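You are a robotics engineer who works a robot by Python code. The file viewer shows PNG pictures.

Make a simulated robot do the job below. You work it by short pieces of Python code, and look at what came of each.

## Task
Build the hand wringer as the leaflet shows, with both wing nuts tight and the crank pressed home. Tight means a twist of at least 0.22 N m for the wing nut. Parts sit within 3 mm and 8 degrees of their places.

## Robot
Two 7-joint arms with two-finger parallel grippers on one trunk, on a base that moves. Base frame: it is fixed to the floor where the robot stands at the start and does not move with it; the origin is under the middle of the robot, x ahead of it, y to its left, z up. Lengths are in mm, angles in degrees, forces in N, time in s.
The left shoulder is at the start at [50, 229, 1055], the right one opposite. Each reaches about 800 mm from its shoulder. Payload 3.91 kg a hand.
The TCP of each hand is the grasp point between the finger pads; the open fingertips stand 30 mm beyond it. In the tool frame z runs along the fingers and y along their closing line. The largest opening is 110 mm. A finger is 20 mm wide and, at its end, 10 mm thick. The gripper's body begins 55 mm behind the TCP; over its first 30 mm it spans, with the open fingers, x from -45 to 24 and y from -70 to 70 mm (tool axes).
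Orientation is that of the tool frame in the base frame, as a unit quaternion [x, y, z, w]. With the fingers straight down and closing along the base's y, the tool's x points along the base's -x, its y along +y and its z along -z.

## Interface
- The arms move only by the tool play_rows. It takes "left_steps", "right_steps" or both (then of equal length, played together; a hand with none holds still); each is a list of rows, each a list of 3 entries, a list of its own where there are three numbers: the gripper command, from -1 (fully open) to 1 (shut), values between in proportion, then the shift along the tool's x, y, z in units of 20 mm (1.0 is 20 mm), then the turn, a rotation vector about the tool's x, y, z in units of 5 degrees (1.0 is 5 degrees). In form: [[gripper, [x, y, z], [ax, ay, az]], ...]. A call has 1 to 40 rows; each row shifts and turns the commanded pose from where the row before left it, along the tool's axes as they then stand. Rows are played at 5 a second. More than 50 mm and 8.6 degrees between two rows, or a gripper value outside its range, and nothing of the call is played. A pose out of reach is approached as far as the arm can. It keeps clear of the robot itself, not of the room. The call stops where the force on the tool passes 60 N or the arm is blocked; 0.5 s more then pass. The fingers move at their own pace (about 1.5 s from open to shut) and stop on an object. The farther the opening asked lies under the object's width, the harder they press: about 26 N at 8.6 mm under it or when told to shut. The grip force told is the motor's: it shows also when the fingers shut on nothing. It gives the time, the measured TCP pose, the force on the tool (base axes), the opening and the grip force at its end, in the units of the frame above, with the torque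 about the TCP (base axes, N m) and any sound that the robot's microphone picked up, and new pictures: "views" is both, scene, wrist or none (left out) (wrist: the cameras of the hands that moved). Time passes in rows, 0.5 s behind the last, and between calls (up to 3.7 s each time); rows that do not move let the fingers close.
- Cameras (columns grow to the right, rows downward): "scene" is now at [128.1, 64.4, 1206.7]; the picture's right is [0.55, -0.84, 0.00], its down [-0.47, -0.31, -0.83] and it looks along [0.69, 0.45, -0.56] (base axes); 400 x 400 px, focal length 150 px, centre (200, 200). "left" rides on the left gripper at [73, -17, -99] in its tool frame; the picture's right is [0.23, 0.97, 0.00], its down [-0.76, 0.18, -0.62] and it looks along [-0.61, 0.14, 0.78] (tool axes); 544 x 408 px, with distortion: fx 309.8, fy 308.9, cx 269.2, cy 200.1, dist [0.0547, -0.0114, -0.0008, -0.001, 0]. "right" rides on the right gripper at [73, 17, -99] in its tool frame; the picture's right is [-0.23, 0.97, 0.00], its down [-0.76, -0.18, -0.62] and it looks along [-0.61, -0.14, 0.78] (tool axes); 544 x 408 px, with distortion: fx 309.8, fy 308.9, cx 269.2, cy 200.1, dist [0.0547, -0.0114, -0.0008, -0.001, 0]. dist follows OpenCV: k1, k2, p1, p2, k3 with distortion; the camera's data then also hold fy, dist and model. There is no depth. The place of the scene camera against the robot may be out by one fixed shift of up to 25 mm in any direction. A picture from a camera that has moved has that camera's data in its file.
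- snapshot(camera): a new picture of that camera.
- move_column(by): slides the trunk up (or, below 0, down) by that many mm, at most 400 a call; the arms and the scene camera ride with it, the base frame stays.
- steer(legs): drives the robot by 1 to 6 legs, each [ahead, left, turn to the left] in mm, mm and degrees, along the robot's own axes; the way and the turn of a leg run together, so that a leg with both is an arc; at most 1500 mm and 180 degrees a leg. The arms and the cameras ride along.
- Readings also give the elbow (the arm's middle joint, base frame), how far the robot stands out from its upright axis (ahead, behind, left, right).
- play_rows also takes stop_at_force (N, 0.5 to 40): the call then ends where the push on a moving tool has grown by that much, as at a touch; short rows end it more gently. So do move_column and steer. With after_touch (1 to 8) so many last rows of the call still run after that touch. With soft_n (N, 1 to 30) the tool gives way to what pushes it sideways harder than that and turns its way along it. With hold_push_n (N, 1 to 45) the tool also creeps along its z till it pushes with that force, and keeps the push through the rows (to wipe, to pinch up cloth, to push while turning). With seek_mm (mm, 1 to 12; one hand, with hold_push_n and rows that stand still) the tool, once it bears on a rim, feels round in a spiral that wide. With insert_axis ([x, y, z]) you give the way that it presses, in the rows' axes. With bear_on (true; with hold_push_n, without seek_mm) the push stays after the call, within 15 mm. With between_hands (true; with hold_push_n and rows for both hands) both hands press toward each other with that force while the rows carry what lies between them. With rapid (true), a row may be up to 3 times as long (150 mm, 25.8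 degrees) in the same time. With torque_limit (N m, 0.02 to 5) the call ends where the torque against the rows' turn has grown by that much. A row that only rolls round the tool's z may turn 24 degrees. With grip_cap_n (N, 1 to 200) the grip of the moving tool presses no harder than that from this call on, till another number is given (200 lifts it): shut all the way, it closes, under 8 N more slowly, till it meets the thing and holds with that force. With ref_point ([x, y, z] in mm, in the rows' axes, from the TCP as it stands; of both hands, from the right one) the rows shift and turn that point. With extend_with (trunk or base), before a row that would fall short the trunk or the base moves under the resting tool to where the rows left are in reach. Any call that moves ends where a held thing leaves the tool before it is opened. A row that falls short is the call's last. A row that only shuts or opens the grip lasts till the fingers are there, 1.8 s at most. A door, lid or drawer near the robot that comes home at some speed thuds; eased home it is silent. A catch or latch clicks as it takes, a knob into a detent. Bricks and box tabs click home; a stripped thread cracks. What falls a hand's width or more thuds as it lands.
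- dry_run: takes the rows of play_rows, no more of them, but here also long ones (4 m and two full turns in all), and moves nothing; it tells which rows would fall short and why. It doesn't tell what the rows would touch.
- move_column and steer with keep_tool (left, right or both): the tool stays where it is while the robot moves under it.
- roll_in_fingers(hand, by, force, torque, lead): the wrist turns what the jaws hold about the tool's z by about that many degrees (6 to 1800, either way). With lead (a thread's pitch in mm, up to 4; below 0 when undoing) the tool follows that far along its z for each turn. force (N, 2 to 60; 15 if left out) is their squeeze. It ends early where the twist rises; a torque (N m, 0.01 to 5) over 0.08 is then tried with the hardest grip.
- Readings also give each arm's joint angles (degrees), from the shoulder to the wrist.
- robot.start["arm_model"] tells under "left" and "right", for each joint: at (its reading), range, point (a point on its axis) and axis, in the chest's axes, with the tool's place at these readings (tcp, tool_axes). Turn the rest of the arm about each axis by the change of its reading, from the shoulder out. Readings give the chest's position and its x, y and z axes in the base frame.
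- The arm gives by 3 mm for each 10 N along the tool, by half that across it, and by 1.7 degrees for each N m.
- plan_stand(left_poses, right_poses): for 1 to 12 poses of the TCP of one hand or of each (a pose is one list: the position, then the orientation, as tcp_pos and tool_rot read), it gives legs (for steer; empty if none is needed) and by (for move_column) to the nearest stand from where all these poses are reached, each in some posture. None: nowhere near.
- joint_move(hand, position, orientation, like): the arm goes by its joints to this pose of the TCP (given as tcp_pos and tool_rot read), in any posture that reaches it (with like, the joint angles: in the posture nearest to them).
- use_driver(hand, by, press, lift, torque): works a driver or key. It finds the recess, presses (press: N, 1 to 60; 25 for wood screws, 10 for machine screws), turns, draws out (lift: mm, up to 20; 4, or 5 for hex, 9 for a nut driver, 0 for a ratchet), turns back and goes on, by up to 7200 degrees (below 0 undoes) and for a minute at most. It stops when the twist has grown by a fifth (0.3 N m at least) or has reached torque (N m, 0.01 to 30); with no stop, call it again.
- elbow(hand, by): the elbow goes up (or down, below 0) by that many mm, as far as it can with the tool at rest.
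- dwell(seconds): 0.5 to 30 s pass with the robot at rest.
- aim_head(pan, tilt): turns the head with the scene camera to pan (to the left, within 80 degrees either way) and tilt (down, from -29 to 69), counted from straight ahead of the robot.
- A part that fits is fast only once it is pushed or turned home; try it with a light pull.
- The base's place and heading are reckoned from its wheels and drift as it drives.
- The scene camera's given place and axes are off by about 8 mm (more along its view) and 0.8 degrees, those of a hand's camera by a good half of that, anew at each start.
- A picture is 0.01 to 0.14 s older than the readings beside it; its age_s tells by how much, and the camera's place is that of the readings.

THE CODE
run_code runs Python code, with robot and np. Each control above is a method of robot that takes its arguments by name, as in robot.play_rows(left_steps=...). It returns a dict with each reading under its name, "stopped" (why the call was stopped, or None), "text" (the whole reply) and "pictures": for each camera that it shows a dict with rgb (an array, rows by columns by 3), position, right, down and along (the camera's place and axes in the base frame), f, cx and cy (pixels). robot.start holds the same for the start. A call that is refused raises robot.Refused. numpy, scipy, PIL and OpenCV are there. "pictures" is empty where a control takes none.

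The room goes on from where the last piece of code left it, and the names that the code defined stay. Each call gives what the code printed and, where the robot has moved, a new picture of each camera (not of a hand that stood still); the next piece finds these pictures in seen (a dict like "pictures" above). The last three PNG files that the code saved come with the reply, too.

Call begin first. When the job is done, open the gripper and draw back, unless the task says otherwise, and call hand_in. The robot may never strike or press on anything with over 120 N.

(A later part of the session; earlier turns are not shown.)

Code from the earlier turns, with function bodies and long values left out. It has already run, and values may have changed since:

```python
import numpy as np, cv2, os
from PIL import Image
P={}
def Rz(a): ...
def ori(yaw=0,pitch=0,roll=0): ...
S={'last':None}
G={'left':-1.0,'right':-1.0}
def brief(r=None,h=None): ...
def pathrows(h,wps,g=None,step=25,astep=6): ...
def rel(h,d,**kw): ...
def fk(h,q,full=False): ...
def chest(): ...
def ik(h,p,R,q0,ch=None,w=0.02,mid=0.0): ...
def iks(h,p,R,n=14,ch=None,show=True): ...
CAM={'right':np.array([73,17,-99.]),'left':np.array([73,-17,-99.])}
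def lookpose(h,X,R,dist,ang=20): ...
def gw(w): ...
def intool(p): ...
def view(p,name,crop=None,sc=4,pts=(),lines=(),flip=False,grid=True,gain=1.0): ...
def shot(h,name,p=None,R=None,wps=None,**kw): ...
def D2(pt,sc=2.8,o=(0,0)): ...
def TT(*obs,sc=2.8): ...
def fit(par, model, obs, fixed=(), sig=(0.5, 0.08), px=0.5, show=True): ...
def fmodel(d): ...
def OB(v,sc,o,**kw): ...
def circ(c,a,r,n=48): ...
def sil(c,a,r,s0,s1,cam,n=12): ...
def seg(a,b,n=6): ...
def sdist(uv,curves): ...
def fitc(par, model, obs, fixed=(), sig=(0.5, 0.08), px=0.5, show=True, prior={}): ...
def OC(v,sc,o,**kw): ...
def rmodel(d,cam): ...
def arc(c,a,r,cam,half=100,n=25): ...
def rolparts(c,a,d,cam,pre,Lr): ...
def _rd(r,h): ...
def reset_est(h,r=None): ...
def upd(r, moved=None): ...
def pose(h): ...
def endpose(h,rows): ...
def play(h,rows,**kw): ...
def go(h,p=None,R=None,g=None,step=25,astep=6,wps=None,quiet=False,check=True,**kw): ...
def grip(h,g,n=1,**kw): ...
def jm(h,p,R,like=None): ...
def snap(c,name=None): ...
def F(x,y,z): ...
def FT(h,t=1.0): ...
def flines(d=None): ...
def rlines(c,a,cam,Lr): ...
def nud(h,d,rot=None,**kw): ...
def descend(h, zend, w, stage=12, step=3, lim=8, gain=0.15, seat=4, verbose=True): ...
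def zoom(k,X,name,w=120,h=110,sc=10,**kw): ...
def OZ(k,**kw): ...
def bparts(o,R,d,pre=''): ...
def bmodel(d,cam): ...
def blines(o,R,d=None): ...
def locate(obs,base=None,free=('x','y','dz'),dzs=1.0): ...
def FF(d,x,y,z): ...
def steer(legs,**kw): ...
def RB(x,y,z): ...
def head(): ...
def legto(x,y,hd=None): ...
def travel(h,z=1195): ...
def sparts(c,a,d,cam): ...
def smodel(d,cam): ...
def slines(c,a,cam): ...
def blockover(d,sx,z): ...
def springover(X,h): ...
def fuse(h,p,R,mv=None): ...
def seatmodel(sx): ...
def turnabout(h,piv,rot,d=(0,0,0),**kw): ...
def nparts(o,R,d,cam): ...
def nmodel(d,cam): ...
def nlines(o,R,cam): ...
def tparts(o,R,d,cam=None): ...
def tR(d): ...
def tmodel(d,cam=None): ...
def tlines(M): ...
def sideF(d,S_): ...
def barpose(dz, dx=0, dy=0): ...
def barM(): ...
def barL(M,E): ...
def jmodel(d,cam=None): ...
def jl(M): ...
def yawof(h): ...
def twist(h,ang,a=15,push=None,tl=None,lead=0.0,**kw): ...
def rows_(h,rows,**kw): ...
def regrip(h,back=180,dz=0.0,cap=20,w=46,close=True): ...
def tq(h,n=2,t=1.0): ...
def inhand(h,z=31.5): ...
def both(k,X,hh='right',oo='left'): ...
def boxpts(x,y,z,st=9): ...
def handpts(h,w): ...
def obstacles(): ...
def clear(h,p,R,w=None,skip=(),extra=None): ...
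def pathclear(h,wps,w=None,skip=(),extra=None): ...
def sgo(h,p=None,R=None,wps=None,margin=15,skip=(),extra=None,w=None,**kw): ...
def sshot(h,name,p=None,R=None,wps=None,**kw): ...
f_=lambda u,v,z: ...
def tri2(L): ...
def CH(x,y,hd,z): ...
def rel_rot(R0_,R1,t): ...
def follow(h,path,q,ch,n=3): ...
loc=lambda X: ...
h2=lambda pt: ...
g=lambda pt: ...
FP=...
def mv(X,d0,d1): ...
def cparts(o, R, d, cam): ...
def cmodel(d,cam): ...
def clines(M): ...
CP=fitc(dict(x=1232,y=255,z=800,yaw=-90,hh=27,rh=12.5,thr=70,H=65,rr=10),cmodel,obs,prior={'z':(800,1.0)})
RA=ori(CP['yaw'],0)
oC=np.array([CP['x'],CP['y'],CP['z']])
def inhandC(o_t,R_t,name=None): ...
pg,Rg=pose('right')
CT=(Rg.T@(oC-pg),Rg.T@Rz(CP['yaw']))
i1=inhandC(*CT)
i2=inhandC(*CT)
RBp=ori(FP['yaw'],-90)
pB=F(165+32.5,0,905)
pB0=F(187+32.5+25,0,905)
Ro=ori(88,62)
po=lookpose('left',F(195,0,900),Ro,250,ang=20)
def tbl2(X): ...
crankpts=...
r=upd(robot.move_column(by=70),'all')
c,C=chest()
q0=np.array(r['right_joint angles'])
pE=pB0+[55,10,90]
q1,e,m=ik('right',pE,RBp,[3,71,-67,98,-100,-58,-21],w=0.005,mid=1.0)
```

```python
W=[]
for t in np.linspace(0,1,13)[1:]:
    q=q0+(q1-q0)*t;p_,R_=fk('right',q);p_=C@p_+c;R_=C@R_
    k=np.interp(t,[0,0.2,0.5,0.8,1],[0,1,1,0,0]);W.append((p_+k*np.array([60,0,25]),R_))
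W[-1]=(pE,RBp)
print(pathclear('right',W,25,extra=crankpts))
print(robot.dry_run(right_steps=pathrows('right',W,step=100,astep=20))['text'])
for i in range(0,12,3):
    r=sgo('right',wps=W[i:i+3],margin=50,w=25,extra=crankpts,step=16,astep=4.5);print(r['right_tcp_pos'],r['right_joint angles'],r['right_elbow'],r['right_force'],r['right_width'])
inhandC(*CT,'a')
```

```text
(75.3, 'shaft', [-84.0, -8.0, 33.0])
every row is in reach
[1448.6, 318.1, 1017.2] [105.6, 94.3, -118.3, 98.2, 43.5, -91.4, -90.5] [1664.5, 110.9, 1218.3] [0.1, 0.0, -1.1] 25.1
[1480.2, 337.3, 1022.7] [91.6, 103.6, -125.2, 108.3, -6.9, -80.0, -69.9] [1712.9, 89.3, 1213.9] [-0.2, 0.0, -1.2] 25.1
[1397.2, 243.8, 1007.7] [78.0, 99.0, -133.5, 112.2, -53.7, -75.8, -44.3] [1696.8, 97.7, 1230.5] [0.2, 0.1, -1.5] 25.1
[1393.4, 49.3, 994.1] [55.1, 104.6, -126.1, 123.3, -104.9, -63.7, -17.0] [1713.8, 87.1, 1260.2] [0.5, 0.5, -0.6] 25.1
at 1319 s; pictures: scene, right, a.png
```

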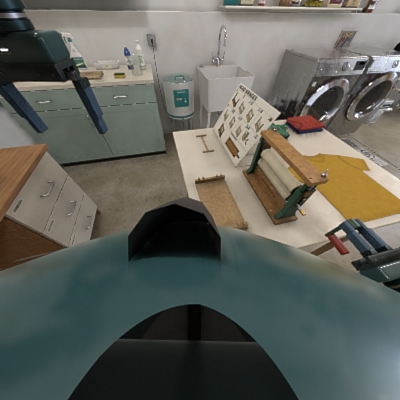

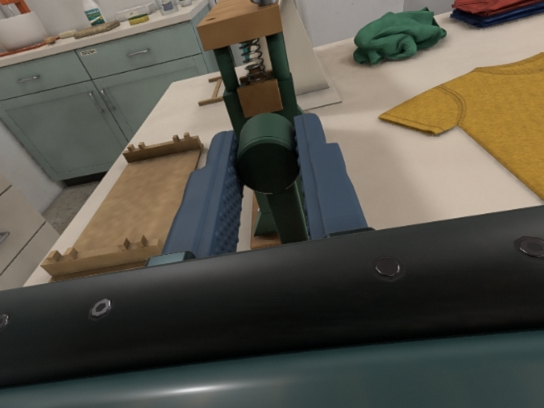

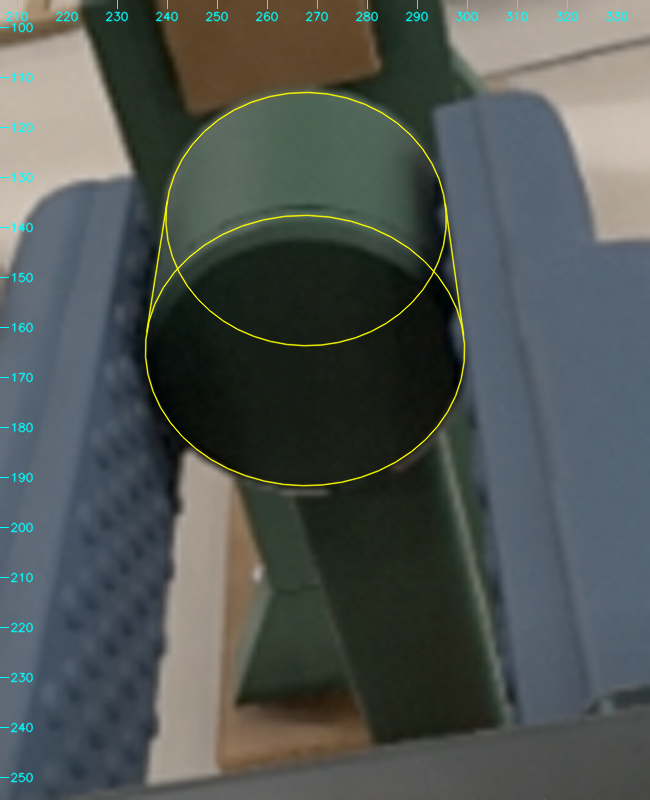

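```python
r=sgo('right',wps=[(F(187+32.5+60,0,925),RBp),(F(187+32.5+30,0,905),RBp)],margin=15,w=25,extra=crankpts,step=10);brief(r,'right');print(r['right_elbow'])
p=snap('right','d1');zoom('d1',F(187,0,905),'b',w=150,h=150,sc=6,gain=1.4,lines=[circ(F(187,0,905),Rz(FP['yaw'])[:,0],5.8),circ(F(165,0,905),Rz(FP['yaw'])[:,0],5.8)])
G['left']=gw(70)
Ro=ori(55,58);X=F(215,0,895);po=lookpose('left',X,Ro,255,ang=20);print(po,po+Ro@CAM['left'],clear('left',po,Ro))
wp=[(np.array([1120,-350,1120.]),ori(110,20)),(np.array([1200,-160,1060.]),ori(70,50)),(po,Ro)];print(pathclear('left',wp,110))
p=sshot('left','d2',wps=wp,margin=30);brief(None,'left');print(S['last']['left_elbow'])
zoom('d2',F(205,0,880),'a',w=170,h=170,sc=6,gain=1.4)
```

```text
right p [1343.9, 40.1, 902.6] z [-0.997, 0.071, -0.006] y [0.071, 0.998, 0.0] F [0.1, 0.2, -0.4] T [-0.01, -0.02, -0.02] w 25.1 g 25.7 q [48.1, 81.8, -124.2, 109.5, -92.5, -73.1, -23.7]
  > right joints allow a turn about the tool's z of: [190.0, -140.0]
  > stops so far: 1
[1624.5, 119.3, 1178.8]
[1248.31  -68.62  956.57] [1191.89 -178.84  947.12] (34.1, 'upR', [-10.0, 46.0, 30.0])
(23.7, 'upR', [-10.0, 66.0, 30.0])
left p [1248.9, -68.1, 956.0] z [0.487, 0.697, -0.527] y [-0.819, 0.574, 0.001] F [0.4, 0.0, -0.5] T [0.02, 0.01, 0.02] w 69.8 g 0.1 q [64.4, -3.3, -87.9, 68.5, 111.6, -41.1, -58.5]
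  > stops so far: 1
[1172.0, -496.7, 1095.1]
at 1328 s; pictures: scene, right, left, b.png, a.png
```

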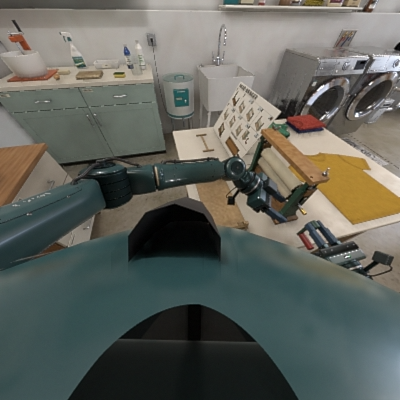

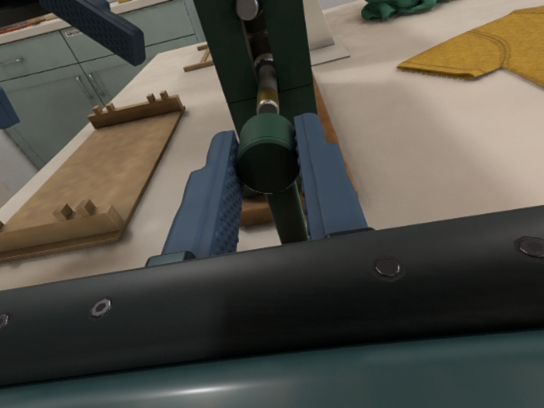

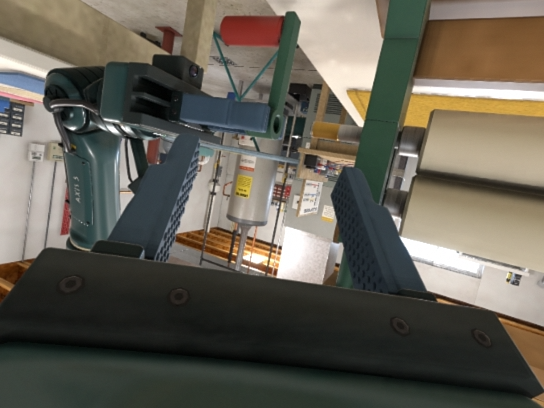

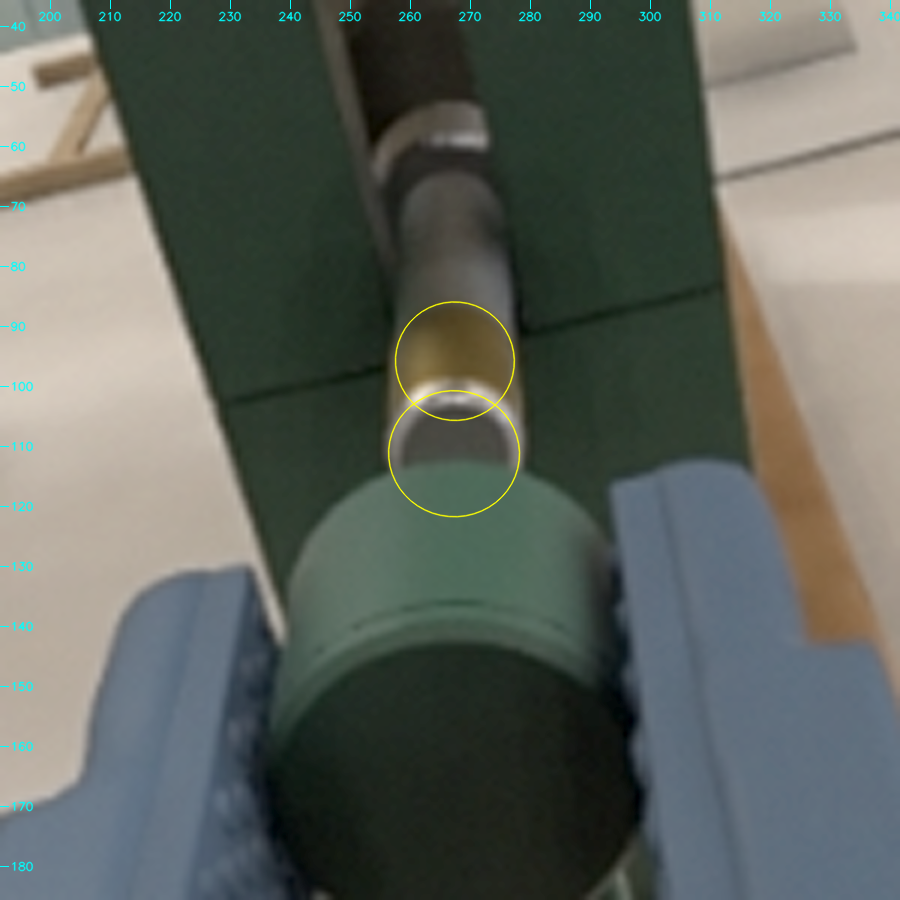

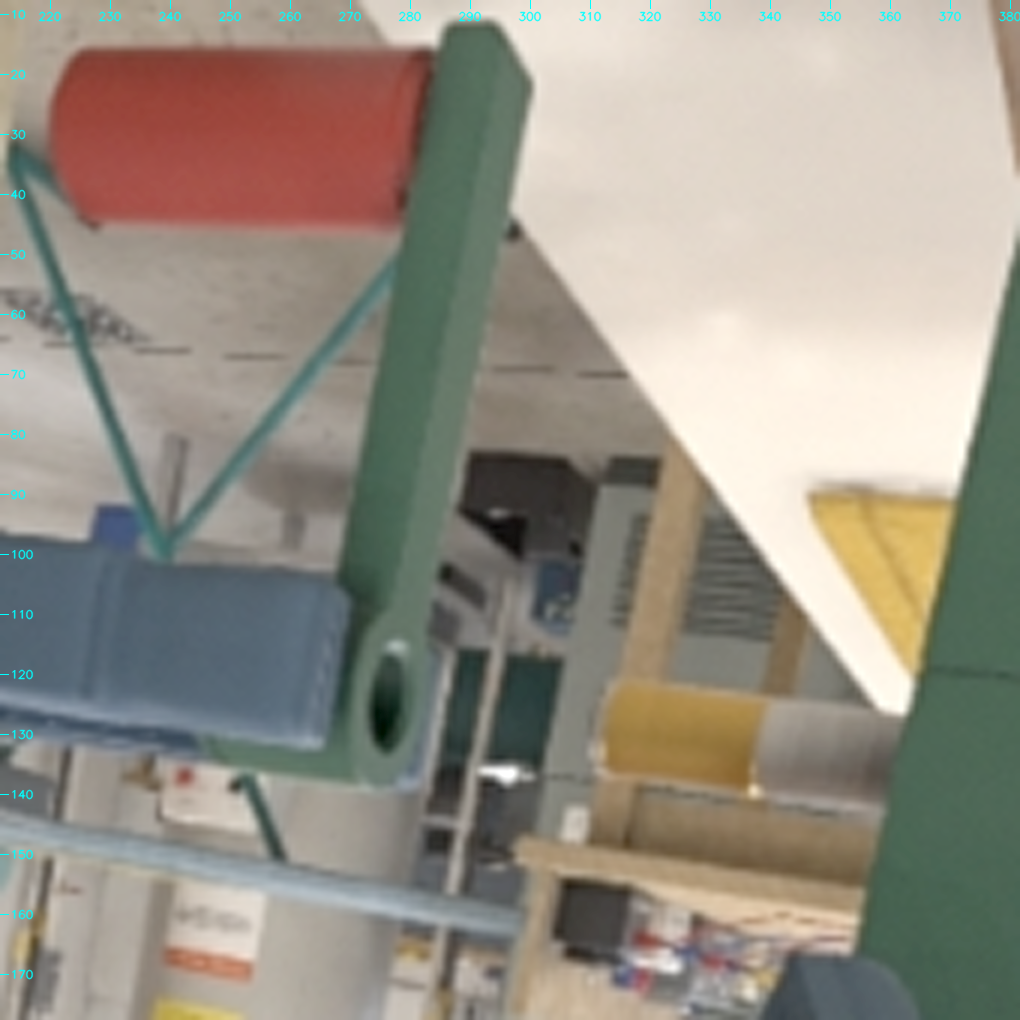

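```python
ax=Rz(FP['yaw'])[:,0]
r=nud('right',-22*ax,step=4,stop_at_force=7);print(r['stopped'],pose('right')[0])
Ro=ori(FP['yaw']+90,60);X=F(185,0,903);po=lookpose('left',X,Ro,235,ang=22);print(po,po+Ro@CAM['left'],clear('left',po,Ro))
p=sshot('left','d4',wps=[(np.array([1270,-90,960.]),ori(70,58)),(po,Ro)],margin=20);brief(None,'left')
def shaftl(cam,dx=0,dy=0,dz=0):
    o=F(140+dx,dy,905+dz);return sil(o,ax,5.8,0,47,cam)+[circ(o+ax*47,ax,5.8),circ(o+ax*25,ax,5.8)]
def crankM(cam):
    pc,Rc=pose('right');return cparts(pc+Rc@CT[0],Rc@CT[1],CP,cam)
zoom('d4',X,'a',w=130,h=100,sc=8,gain=1.4,lines=shaftl(p['position'])+clines(crankM(p['position'])))
p=snap('right','d3');zoom('d3',F(187,0,905),'b',w=110,h=130,sc=8,gain=1.5,lines=shaftl(p['position'])+clines(crankM(p['position']))[:4])
```

```text
None [1322.     41.27  903.9 ]
[1282.64  -65.62  948.68] [1291.21 -188.73  934.96] (47.8, 'upR', [-10.0, 46.0, 30.0])
left p [1283.3, -66.8, 948.5] z [0.06, 0.863, -0.502] y [-0.998, 0.068, -0.002] F [-0.5, -0.6, -0.8] T [-0.01, 0.01, 0.0] w 69.8 g 0.0 q [55.2, -0.3, -90.2, 90.4, 32.1, -33.4, 27.3]
  > stops so far: 1
at 1332 s; pictures: scene, right, left, a.png, b.png
```

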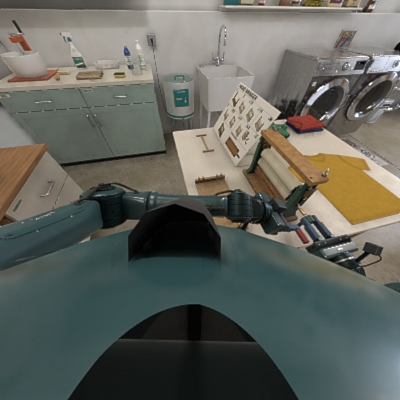

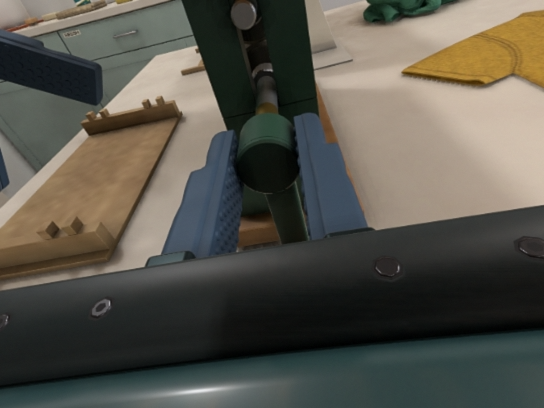

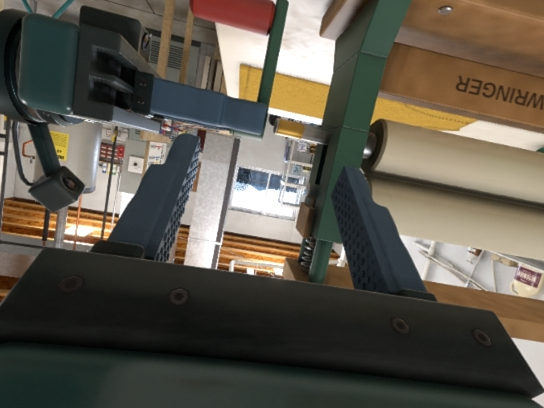

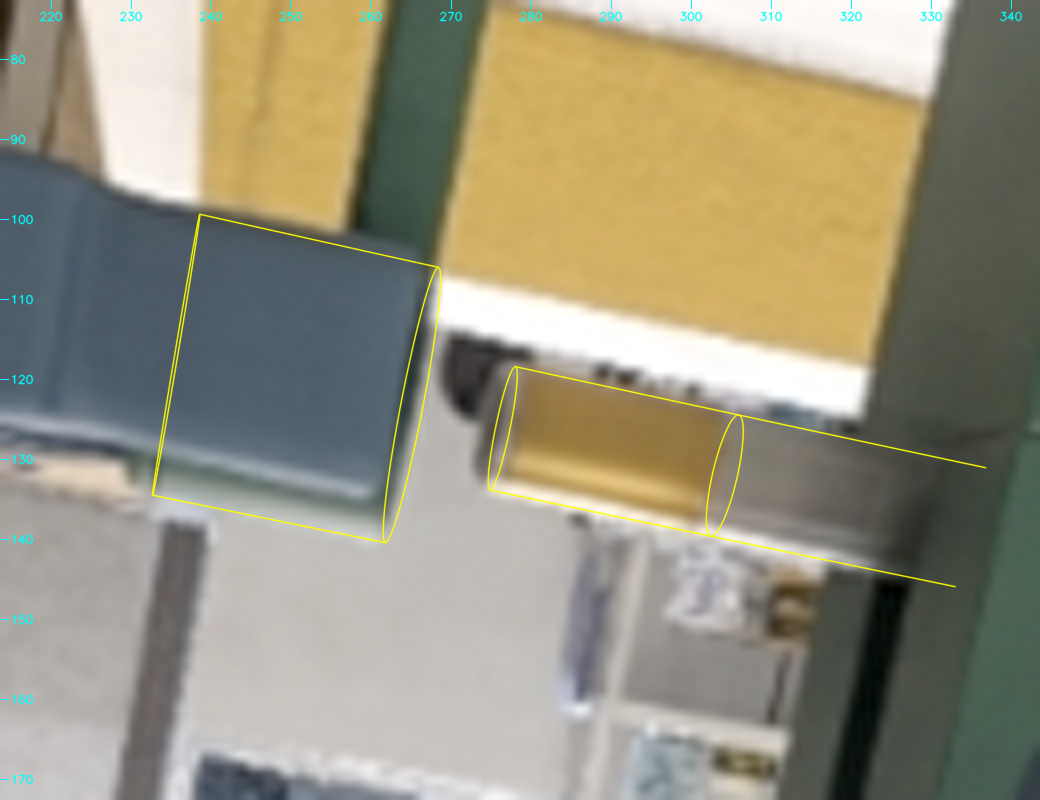

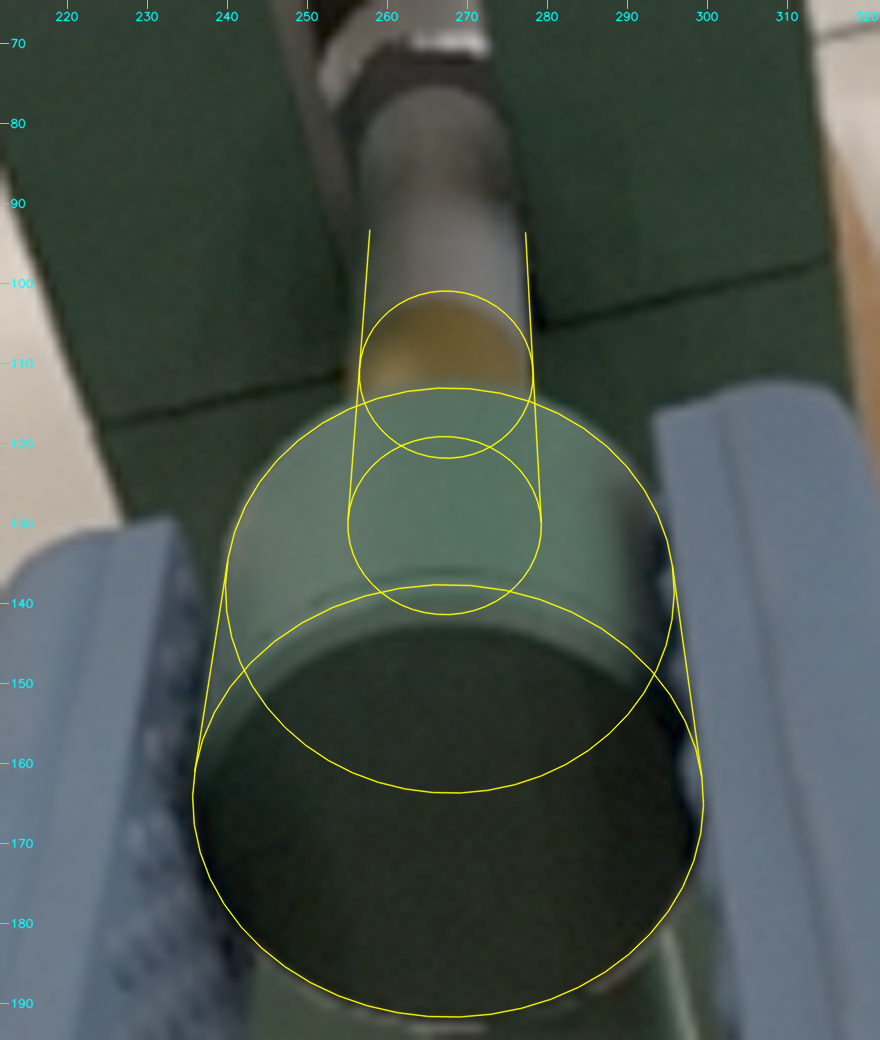

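```python
ay=Rz(FP['yaw'])[:,1]
r=nud('right',-0.45*ay+[0,0,0.2]-4*ax,step=2)
def lx(): return round(float((pose('right')[0]-F(0,0,905))@ax-32.5),1)
def step_in(d):
    r=nud('right',-d*ax,step=1);f,t=FT('right',0.6);fl=Rz(FP['yaw']).T@f
    print('face x',lx(),'meas',round(float((np.array(S['last']['right_tcp_pos'])-F(0,0,905))@ax-32.5),1),'F',fl.round(1),'T',t,'w',r['right_width'],[l for l in r['text'].split('\n') if 'sound' in l.lower() or 'hear' in l.lower() or 'click' in l.lower()]);return fl
for i in range(9):
    fl=step_in(2)
    if fl[0]>10 or np.abs(fl[1:]-[0,-1.2]).max()>6: break
p=snap('left','d5');zoom('d5',X,'a',w=130,h=100,sc=8,gain=1.4,lines=shaftl(p['position'])+clines(crankM(p['position'])))
```

```text
face x 189.7 meas 188.9 F [-0.3  0.1 -0.9] T [ 0.01 -0.03  0.03] w 25.1 []
face x 187.5 meas 186.6 F [ 0.1  0.4 -1.8] T [0.01 0.02 0.  ] w 25.1 []
face x 185.6 meas 186.1 F [ 0.2 -0.9 -1.4] T [ 0.    0.   -0.02] w 25.1 []
face x 183.6 meas 183.8 F [ 0.6 -0.8 -2. ] T [ 0.   -0.04 -0.01] w 25.1 []
face x 181.6 meas 181.3 F [-0.   0.1 -0.9] T [0.01 0.01 0.01] w 25.1 []
face x 179.5 meas 179.3 F [ 1.4  1.7 -2.9] T [ 0.02 -0.02 -0.05] w 25.1 []
face x 177.8 meas 179.2 F [ 0.6  1.  -1.2] T [ 0.05  0.02 -0.06] w 25.1 []
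face x 175.7 meas 175.1 F [1.8 1.2 0.1] T [-0.02 -0.01 -0.05] w 25.1 []
face x 173.8 meas 174.2 F [-0.1 -0.3 -1.3] T [ 0.    0.   -0.01] w 25.1 []
at 1344 s; pictures: scene, right, a.png
```

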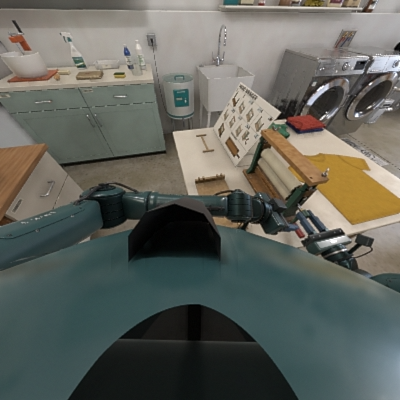

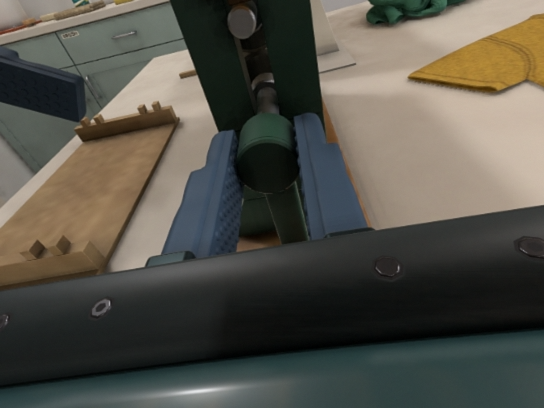

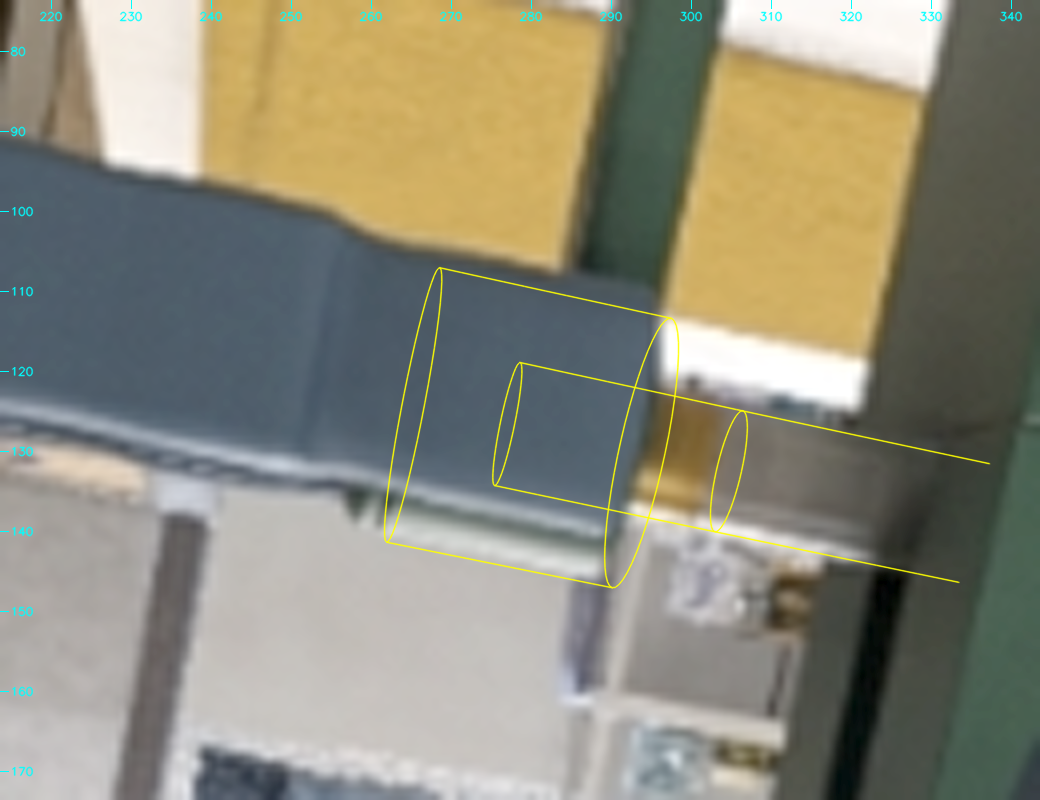

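```python
ims=[]
for i in range(14):
    fl=step_in(1.5)
    if i%3==2 or fl[0]>28:
        p=snap('left','d6');ims.append(view(p,None,(255,100,395,165),7,gain=1.4,lines=shaftl(p['position'])[-1:]))
    if fl[0]>28 or np.abs(fl[1:]-[0,-1.2]).max()>9: break
Image.fromarray(np.vstack([view(P['d5'],None,(255,100,395,165),7,gain=1.4)]+ims[-2:])).save('a.png')
```

```text
face x 172.4 meas 173.4 F [ 0.6 -1.7 -0.9] T [-0.03  0.02 -0.01] w 25.1 []
face x 170.8 meas 170.2 F [ 0.3  0.3 -1.3] T [ 0.01  0.   -0.01] w 25.1 []
face x 169.3 meas 169.4 F [-0.1  0.3 -1.6] T [0.   0.01 0.04] w 25.1 []
face x 168.0 meas 169.4 F [ 0.6 -0.7 -0.3] T [-0.02 -0.01  0.  ] w 25.1 []
face x 166.7 meas 168.4 F [ 0.9 -1.8 -3.5] T [-0.01 -0.05  0.05] w 25.1 []
face x 165.3 meas 166.8 F [ 2.3 -0.2 -1.2] T [-0.01 -0.03  0.25] w 25.1 ['heard: snap']
face x 164.0 meas 166.7 F [ 7.8  1.  -0.3] T [ 0.05 -0.03  0.27] w 25.1 []
face x 162.5 meas 166.7 F [8.9 0.1 0.1] T [0.02 0.   0.26] w 25.1 []
face x 161.0 meas 166.7 F [11.8 -0.5  1.4] T [ 0.   -0.02  0.22] w 25.1 []
face x 166.7 meas 167.5 F [12.2 -1.1  1.2] T [-0.02  0.02  0.22] w 25.1 []
face x 165.2 meas 167.5 F [14.4 -2.   2.1] T [-0.01  0.05  0.21] w 25.1 []
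face x 163.7 meas 167.5 F [20.2 -0.   3.1] T [0.03 0.05 0.19] w 25.1 []
face x 162.2 meas 167.5 F [22.  -1.6  2.9] T [0.03 0.03 0.2 ] w 25.1 []
face x 163.4 meas 164.8 F [21.7 -0.8  2.9] T [-0.01  0.07  0.21] w 25.2 []
at 1361 s; pictures: scene, right, a.png
```

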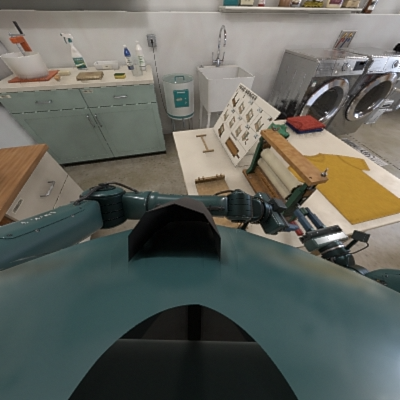

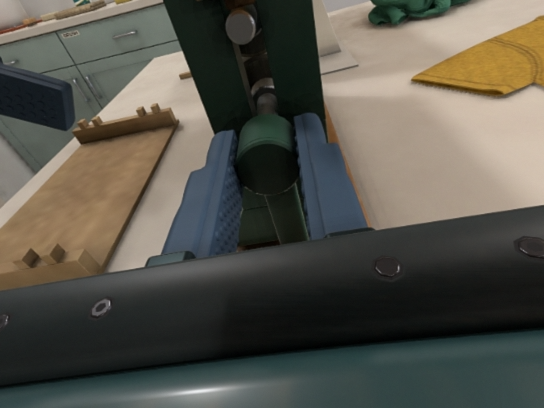

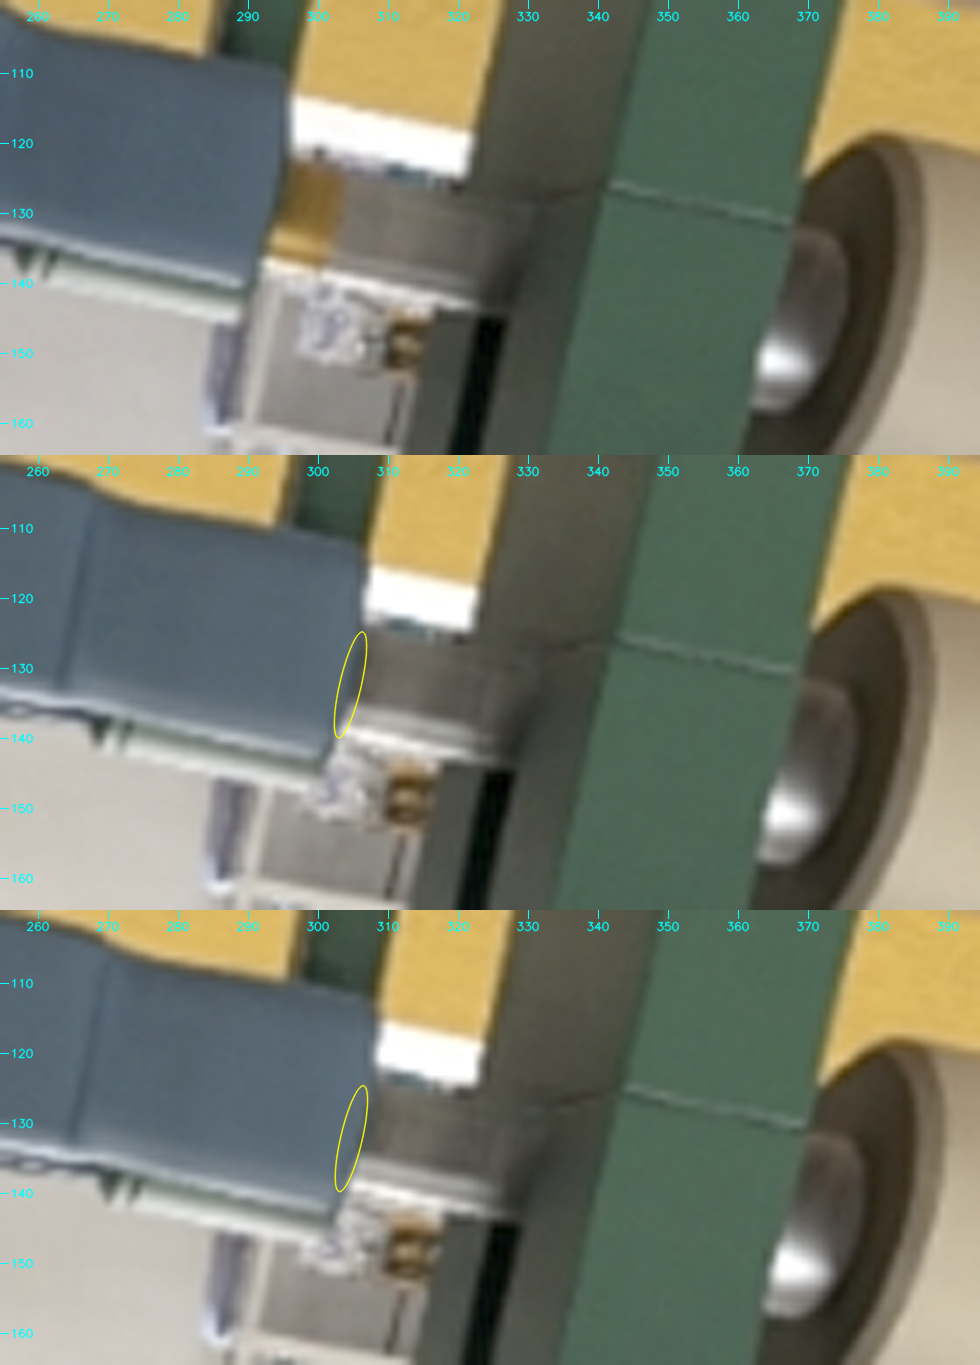

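```python
for i in range(14):
    f,t=FT('right',0.5);fl=Rz(FP['yaw']).T@f;print(fl.round(1),t)
    if fl[0]<-4.5: break
    r=nud('right',ax*(2.0 if fl[0]>8 else 1.0),step=1)
p=snap('left','d7');i1=view(p,None,(255,100,395,165),7,gain=1.4)
for i in range(5):
    r=nud('right',-ax*0.8,step=1);f,t=FT('right',0.5);fl=Rz(FP['yaw']).T@f;print(fl.round(1),t)
    if fl[0]>-0.8: break
r=rows_('right',[[gw(44),[0,0,0],[0,0,0]]]*2);print(r['right_width'],FT('right',0.5))
r=nud('right',ax*45,step=5,stop_at_force=7);print(r['stopped'])
p=snap('left','d8');i2=view(p,None,(255,100,395,165),7,gain=1.4)
Image.fromarray(np.vstack([i1,i2])).save('a.png');view(p,'b',(150,0,450,250),3.5,gain=1.3)
```

```text
[20.7  0.2  3.1] [0.01 0.06 0.18]
[19.1 -0.6  3.5] [-0.01  0.    0.25]
[13.5 -2.  -1. ] [0.   0.05 0.16]
[10.2 -1.  -1.2] [0.05 0.04 0.18]
[ 6.5  0.6 -2.5] [ 0.02 -0.03  0.2 ]
[ 4.7 -0.2 -2.5] [-0.01 -0.04  0.17]
[ 2.7 -0.8 -3.4] [0.03 0.   0.19]
[0.3 1.7 0.5] [-0.07 -0.12  0.29]
[-1.6  1.6  0.7] [-0.06 -0.09  0.29]
[-3.4  2.3 -0.3] [-0.01 -0.09  0.27]
[-6.   2.6 -0.9] [ 0.   -0.07  0.26]
[-4.2  1.9 -3.9] [ 0.01 -0.01  0.27]
[-2.7  1.7 -2.6] [ 0.   -0.04  0.21]
[ 0.1  0.6 -2.8] [-0.04 -0.06  0.11]
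44.0 (array([0.9, 0.6, 0.2]), array([ 0.01, -0.01, -0.01]))
None
at 1378 s; pictures: scene, right, a.png, b.png
```

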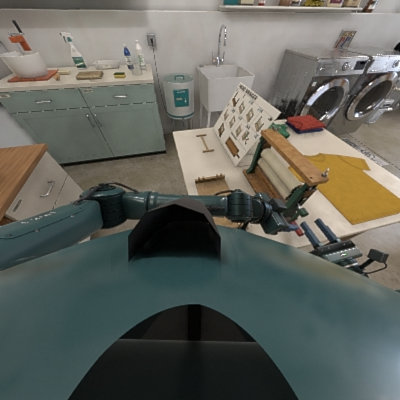

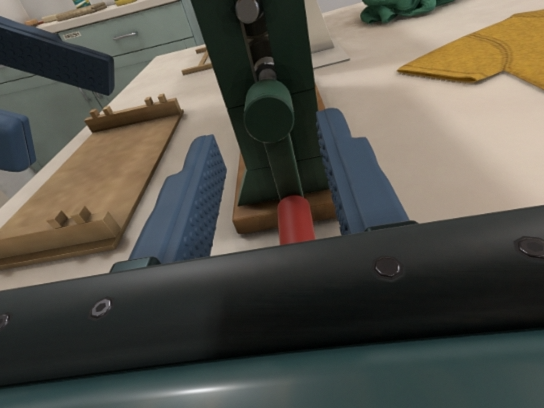

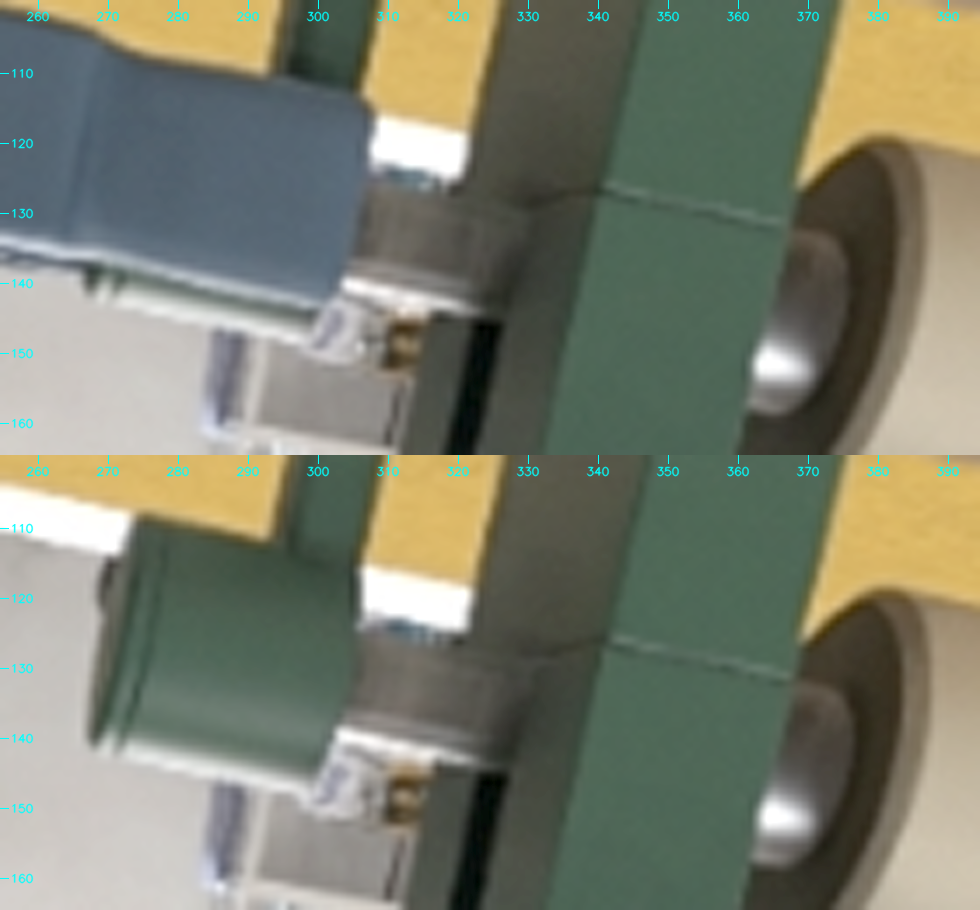

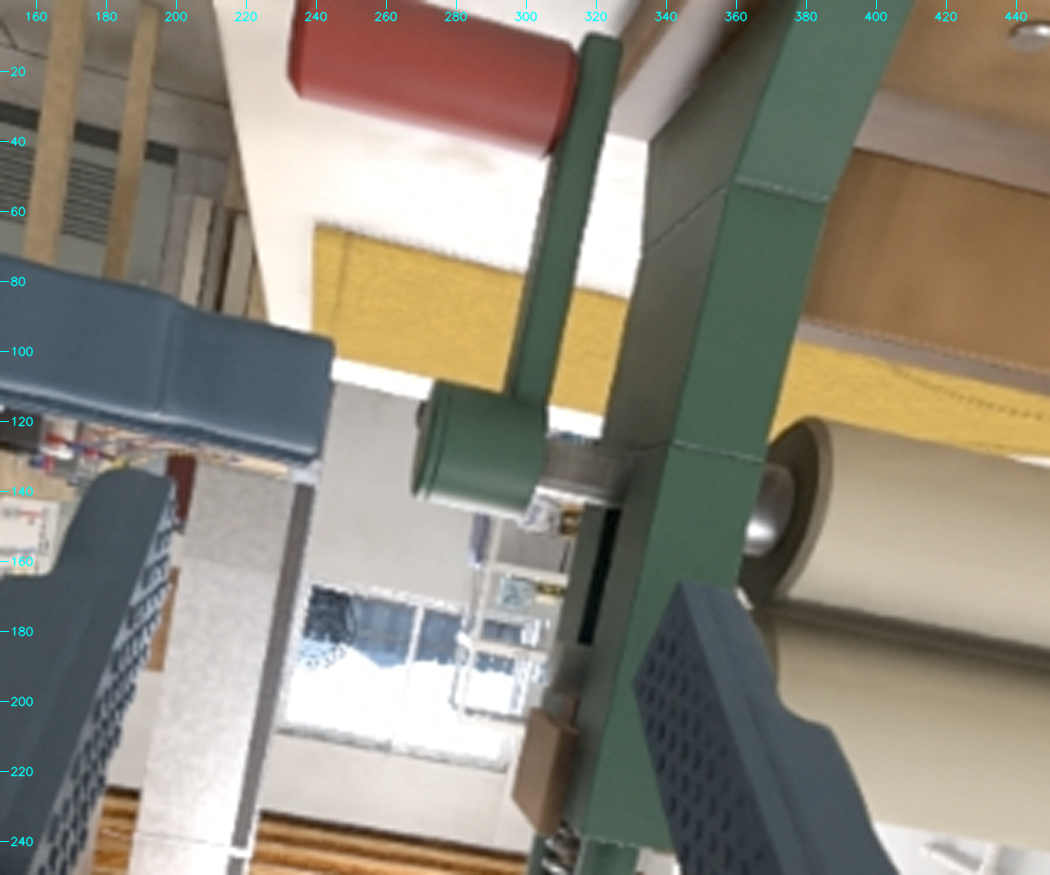

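```python
XO=[('crank',(163,-14,818),(192,14,919)),('handle',(170,-14,818),(230,14,846))]
r=nud('right',ax*25+[0,0,10],step=6,stop_at_force=7)
G['right']=gw(90)
R=ori(FP['yaw'],-104);cam=F(335,0,1012);pp=cam-R@CAM['right'];print(pp,clear('right',pp,R))
p=sshot('right','e1',wps=[(pose('right')[0]+[10,0,50],RBp),(pp,R)],margin=15);brief(None,'right')
def chk(S_,cam):
    sx=134.7 if S_=='R' else -134.7;z=np.array([0,0,1.]);L=[np.array([F(sx,0,900),F(sx,0,1015)])]
    for sy in(-20.4,20.4): L+=sil(F(sx,sy,980),z,6.5,0,34,cam)
    return L
zoom('e1',F(135,0,985),'a',w=130,h=160,sc=7,gain=1.8,lines=chk('R',p['position']))
```

```text
[1313.83   24.23  964.61] (37.8, 'upR', [-10.0, 45.0, 30.0])
right p [1313.7, 24.3, 965.0] z [-0.969, 0.066, 0.237] y [0.068, 0.998, 0.0] F [0.0, -0.4, 0.4] T [-0.02, 0.02, 0.03] w 89.5 g 0.2 q [45.9, 79.8, -116.5, 112.0, -95.2, -80.6, -26.4]
  > stops so far: 1
at 1382 s; pictures: scene, right, a.png
```

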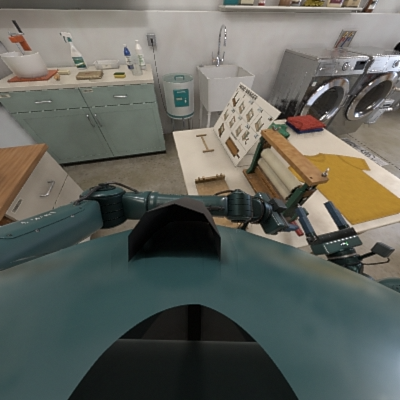

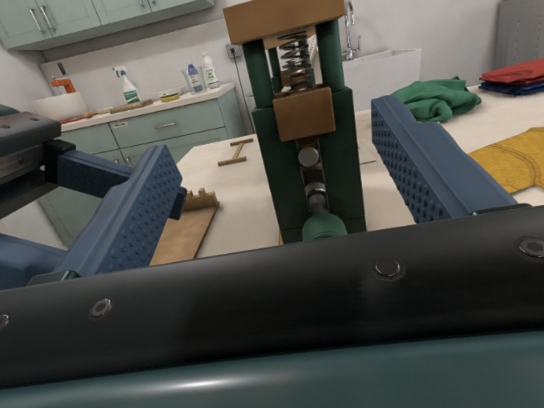

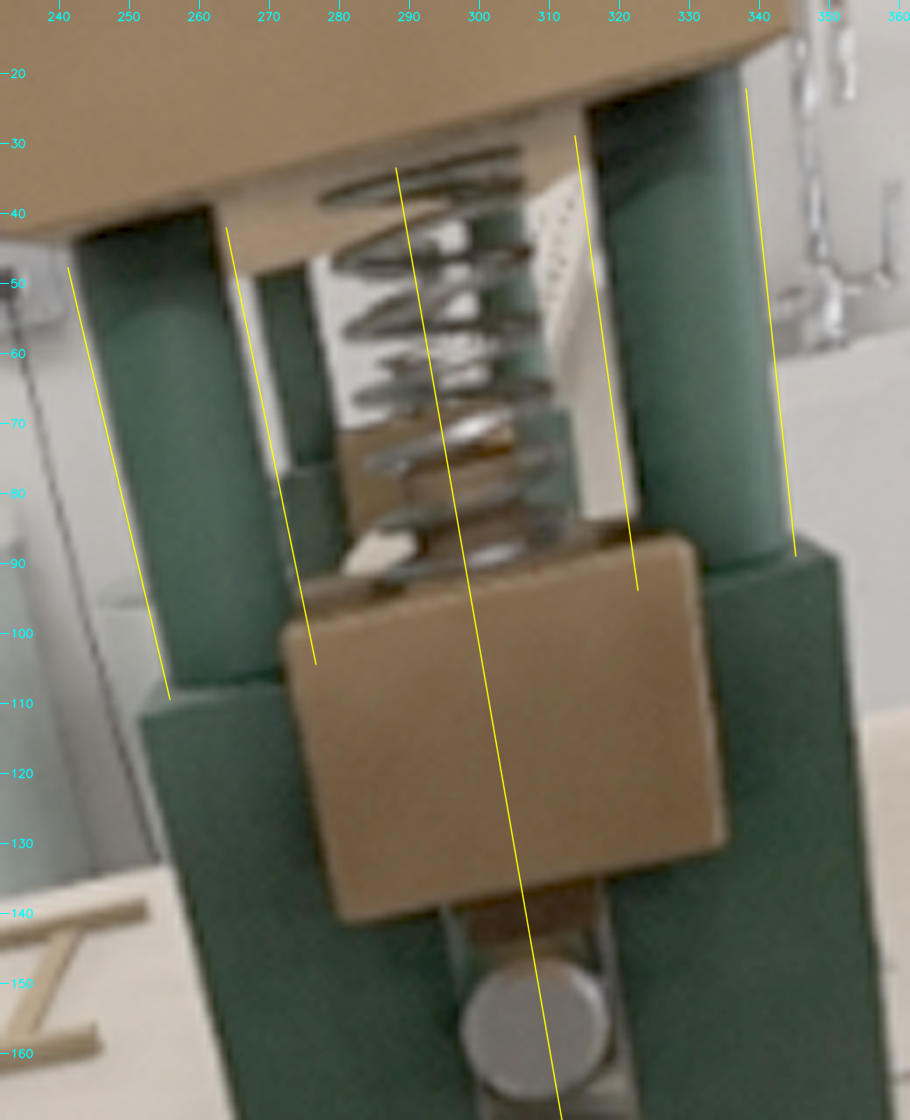

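```python
r=sgo('right',wps=[(pp+[45,0,10],R),(pE,RBp)],margin=30)
Ro=ori(FP['yaw']+90,60);X=F(134.7,0,985);po=lookpose('left',X,Ro,225,ang=24);print(po,po+Ro@CAM['left'],clear('left',po,Ro))
p=sshot('left','e2',wps=[(po+[10,-15,0],Ro),(po,Ro)],margin=15)
zoom('e2',X,'a',w=130,h=160,sc=7,gain=1.5,lines=chk('R',p['position']))
r=sgo('left',wps=[(po+[0,-60,40],Ro),(np.array([1170,-330,1120.]),ori(110,25)),(RB(400,250,1200),ori(head(),0))],margin=25);brief(r,'left')
Wb=W[::-1][1:]+[(np.array([1330,235,1110.]),RA)]
print(pathclear('right',Wb))
for i in range(0,12,3):
    r=sgo('right',wps=Wb[i:i+3],margin=45,step=20,astep=6);print(r['right_tcp_pos'],r['right_joint angles'],r['right_elbow'],r['right_force'])
```

```text
[1231.86  -53.22 1021.56] [1240.43 -176.34 1007.84] (38.9, 'bar', [-10.0, 46.0, 30.0])
left p [1087.2, -533.3, 1200.4] z [0.002, 0.002, -1.0] y [-0.312, -0.95, -0.002] F [0.4, -0.1, -0.1] T [0.01, -0.01, -0.01] w 69.8 g 0.0 q [107.2, 56.8, -81.0, 109.8, 107.5, -108.2, 56.5]
  > left joints allow a turn about the tool's z of: [230.0, -120.0]
  > stops so far: 1
(82.3, 'crank', [-10.0, -56.0, 30.0])
[1396.0, 244.8, 1009.0] [54.4, 97.8, -111.9, 112.7, -52.1, -77.5, -41.8] [1681.8, 106.0, 1239.0] [0.2, 0.2, -0.7]
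[1479.6, 338.0, 1021.6] [63.1, 100.8, -102.4, 108.2, -3.6, -80.5, -63.1] [1696.5, 96.8, 1243.7] [1.2, -1.5, 1.0]
[1449.9, 319.7, 1017.0] [72.9, 93.8, -88.1, 97.9, 45.6, -89.1, -89.1] [1666.2, 111.8, 1228.4] [-0.1, -0.3, 0.3]
[1330.4, 233.8, 1111.4] [84.1, 82.0, -70.5, 82.6, 87.2, -103.4, -107.4] [1601.5, 122.8, 1231.6] [-0.2, 0.3, 0.4]
at 1400 s; pictures: scene, right, left, a.png
```

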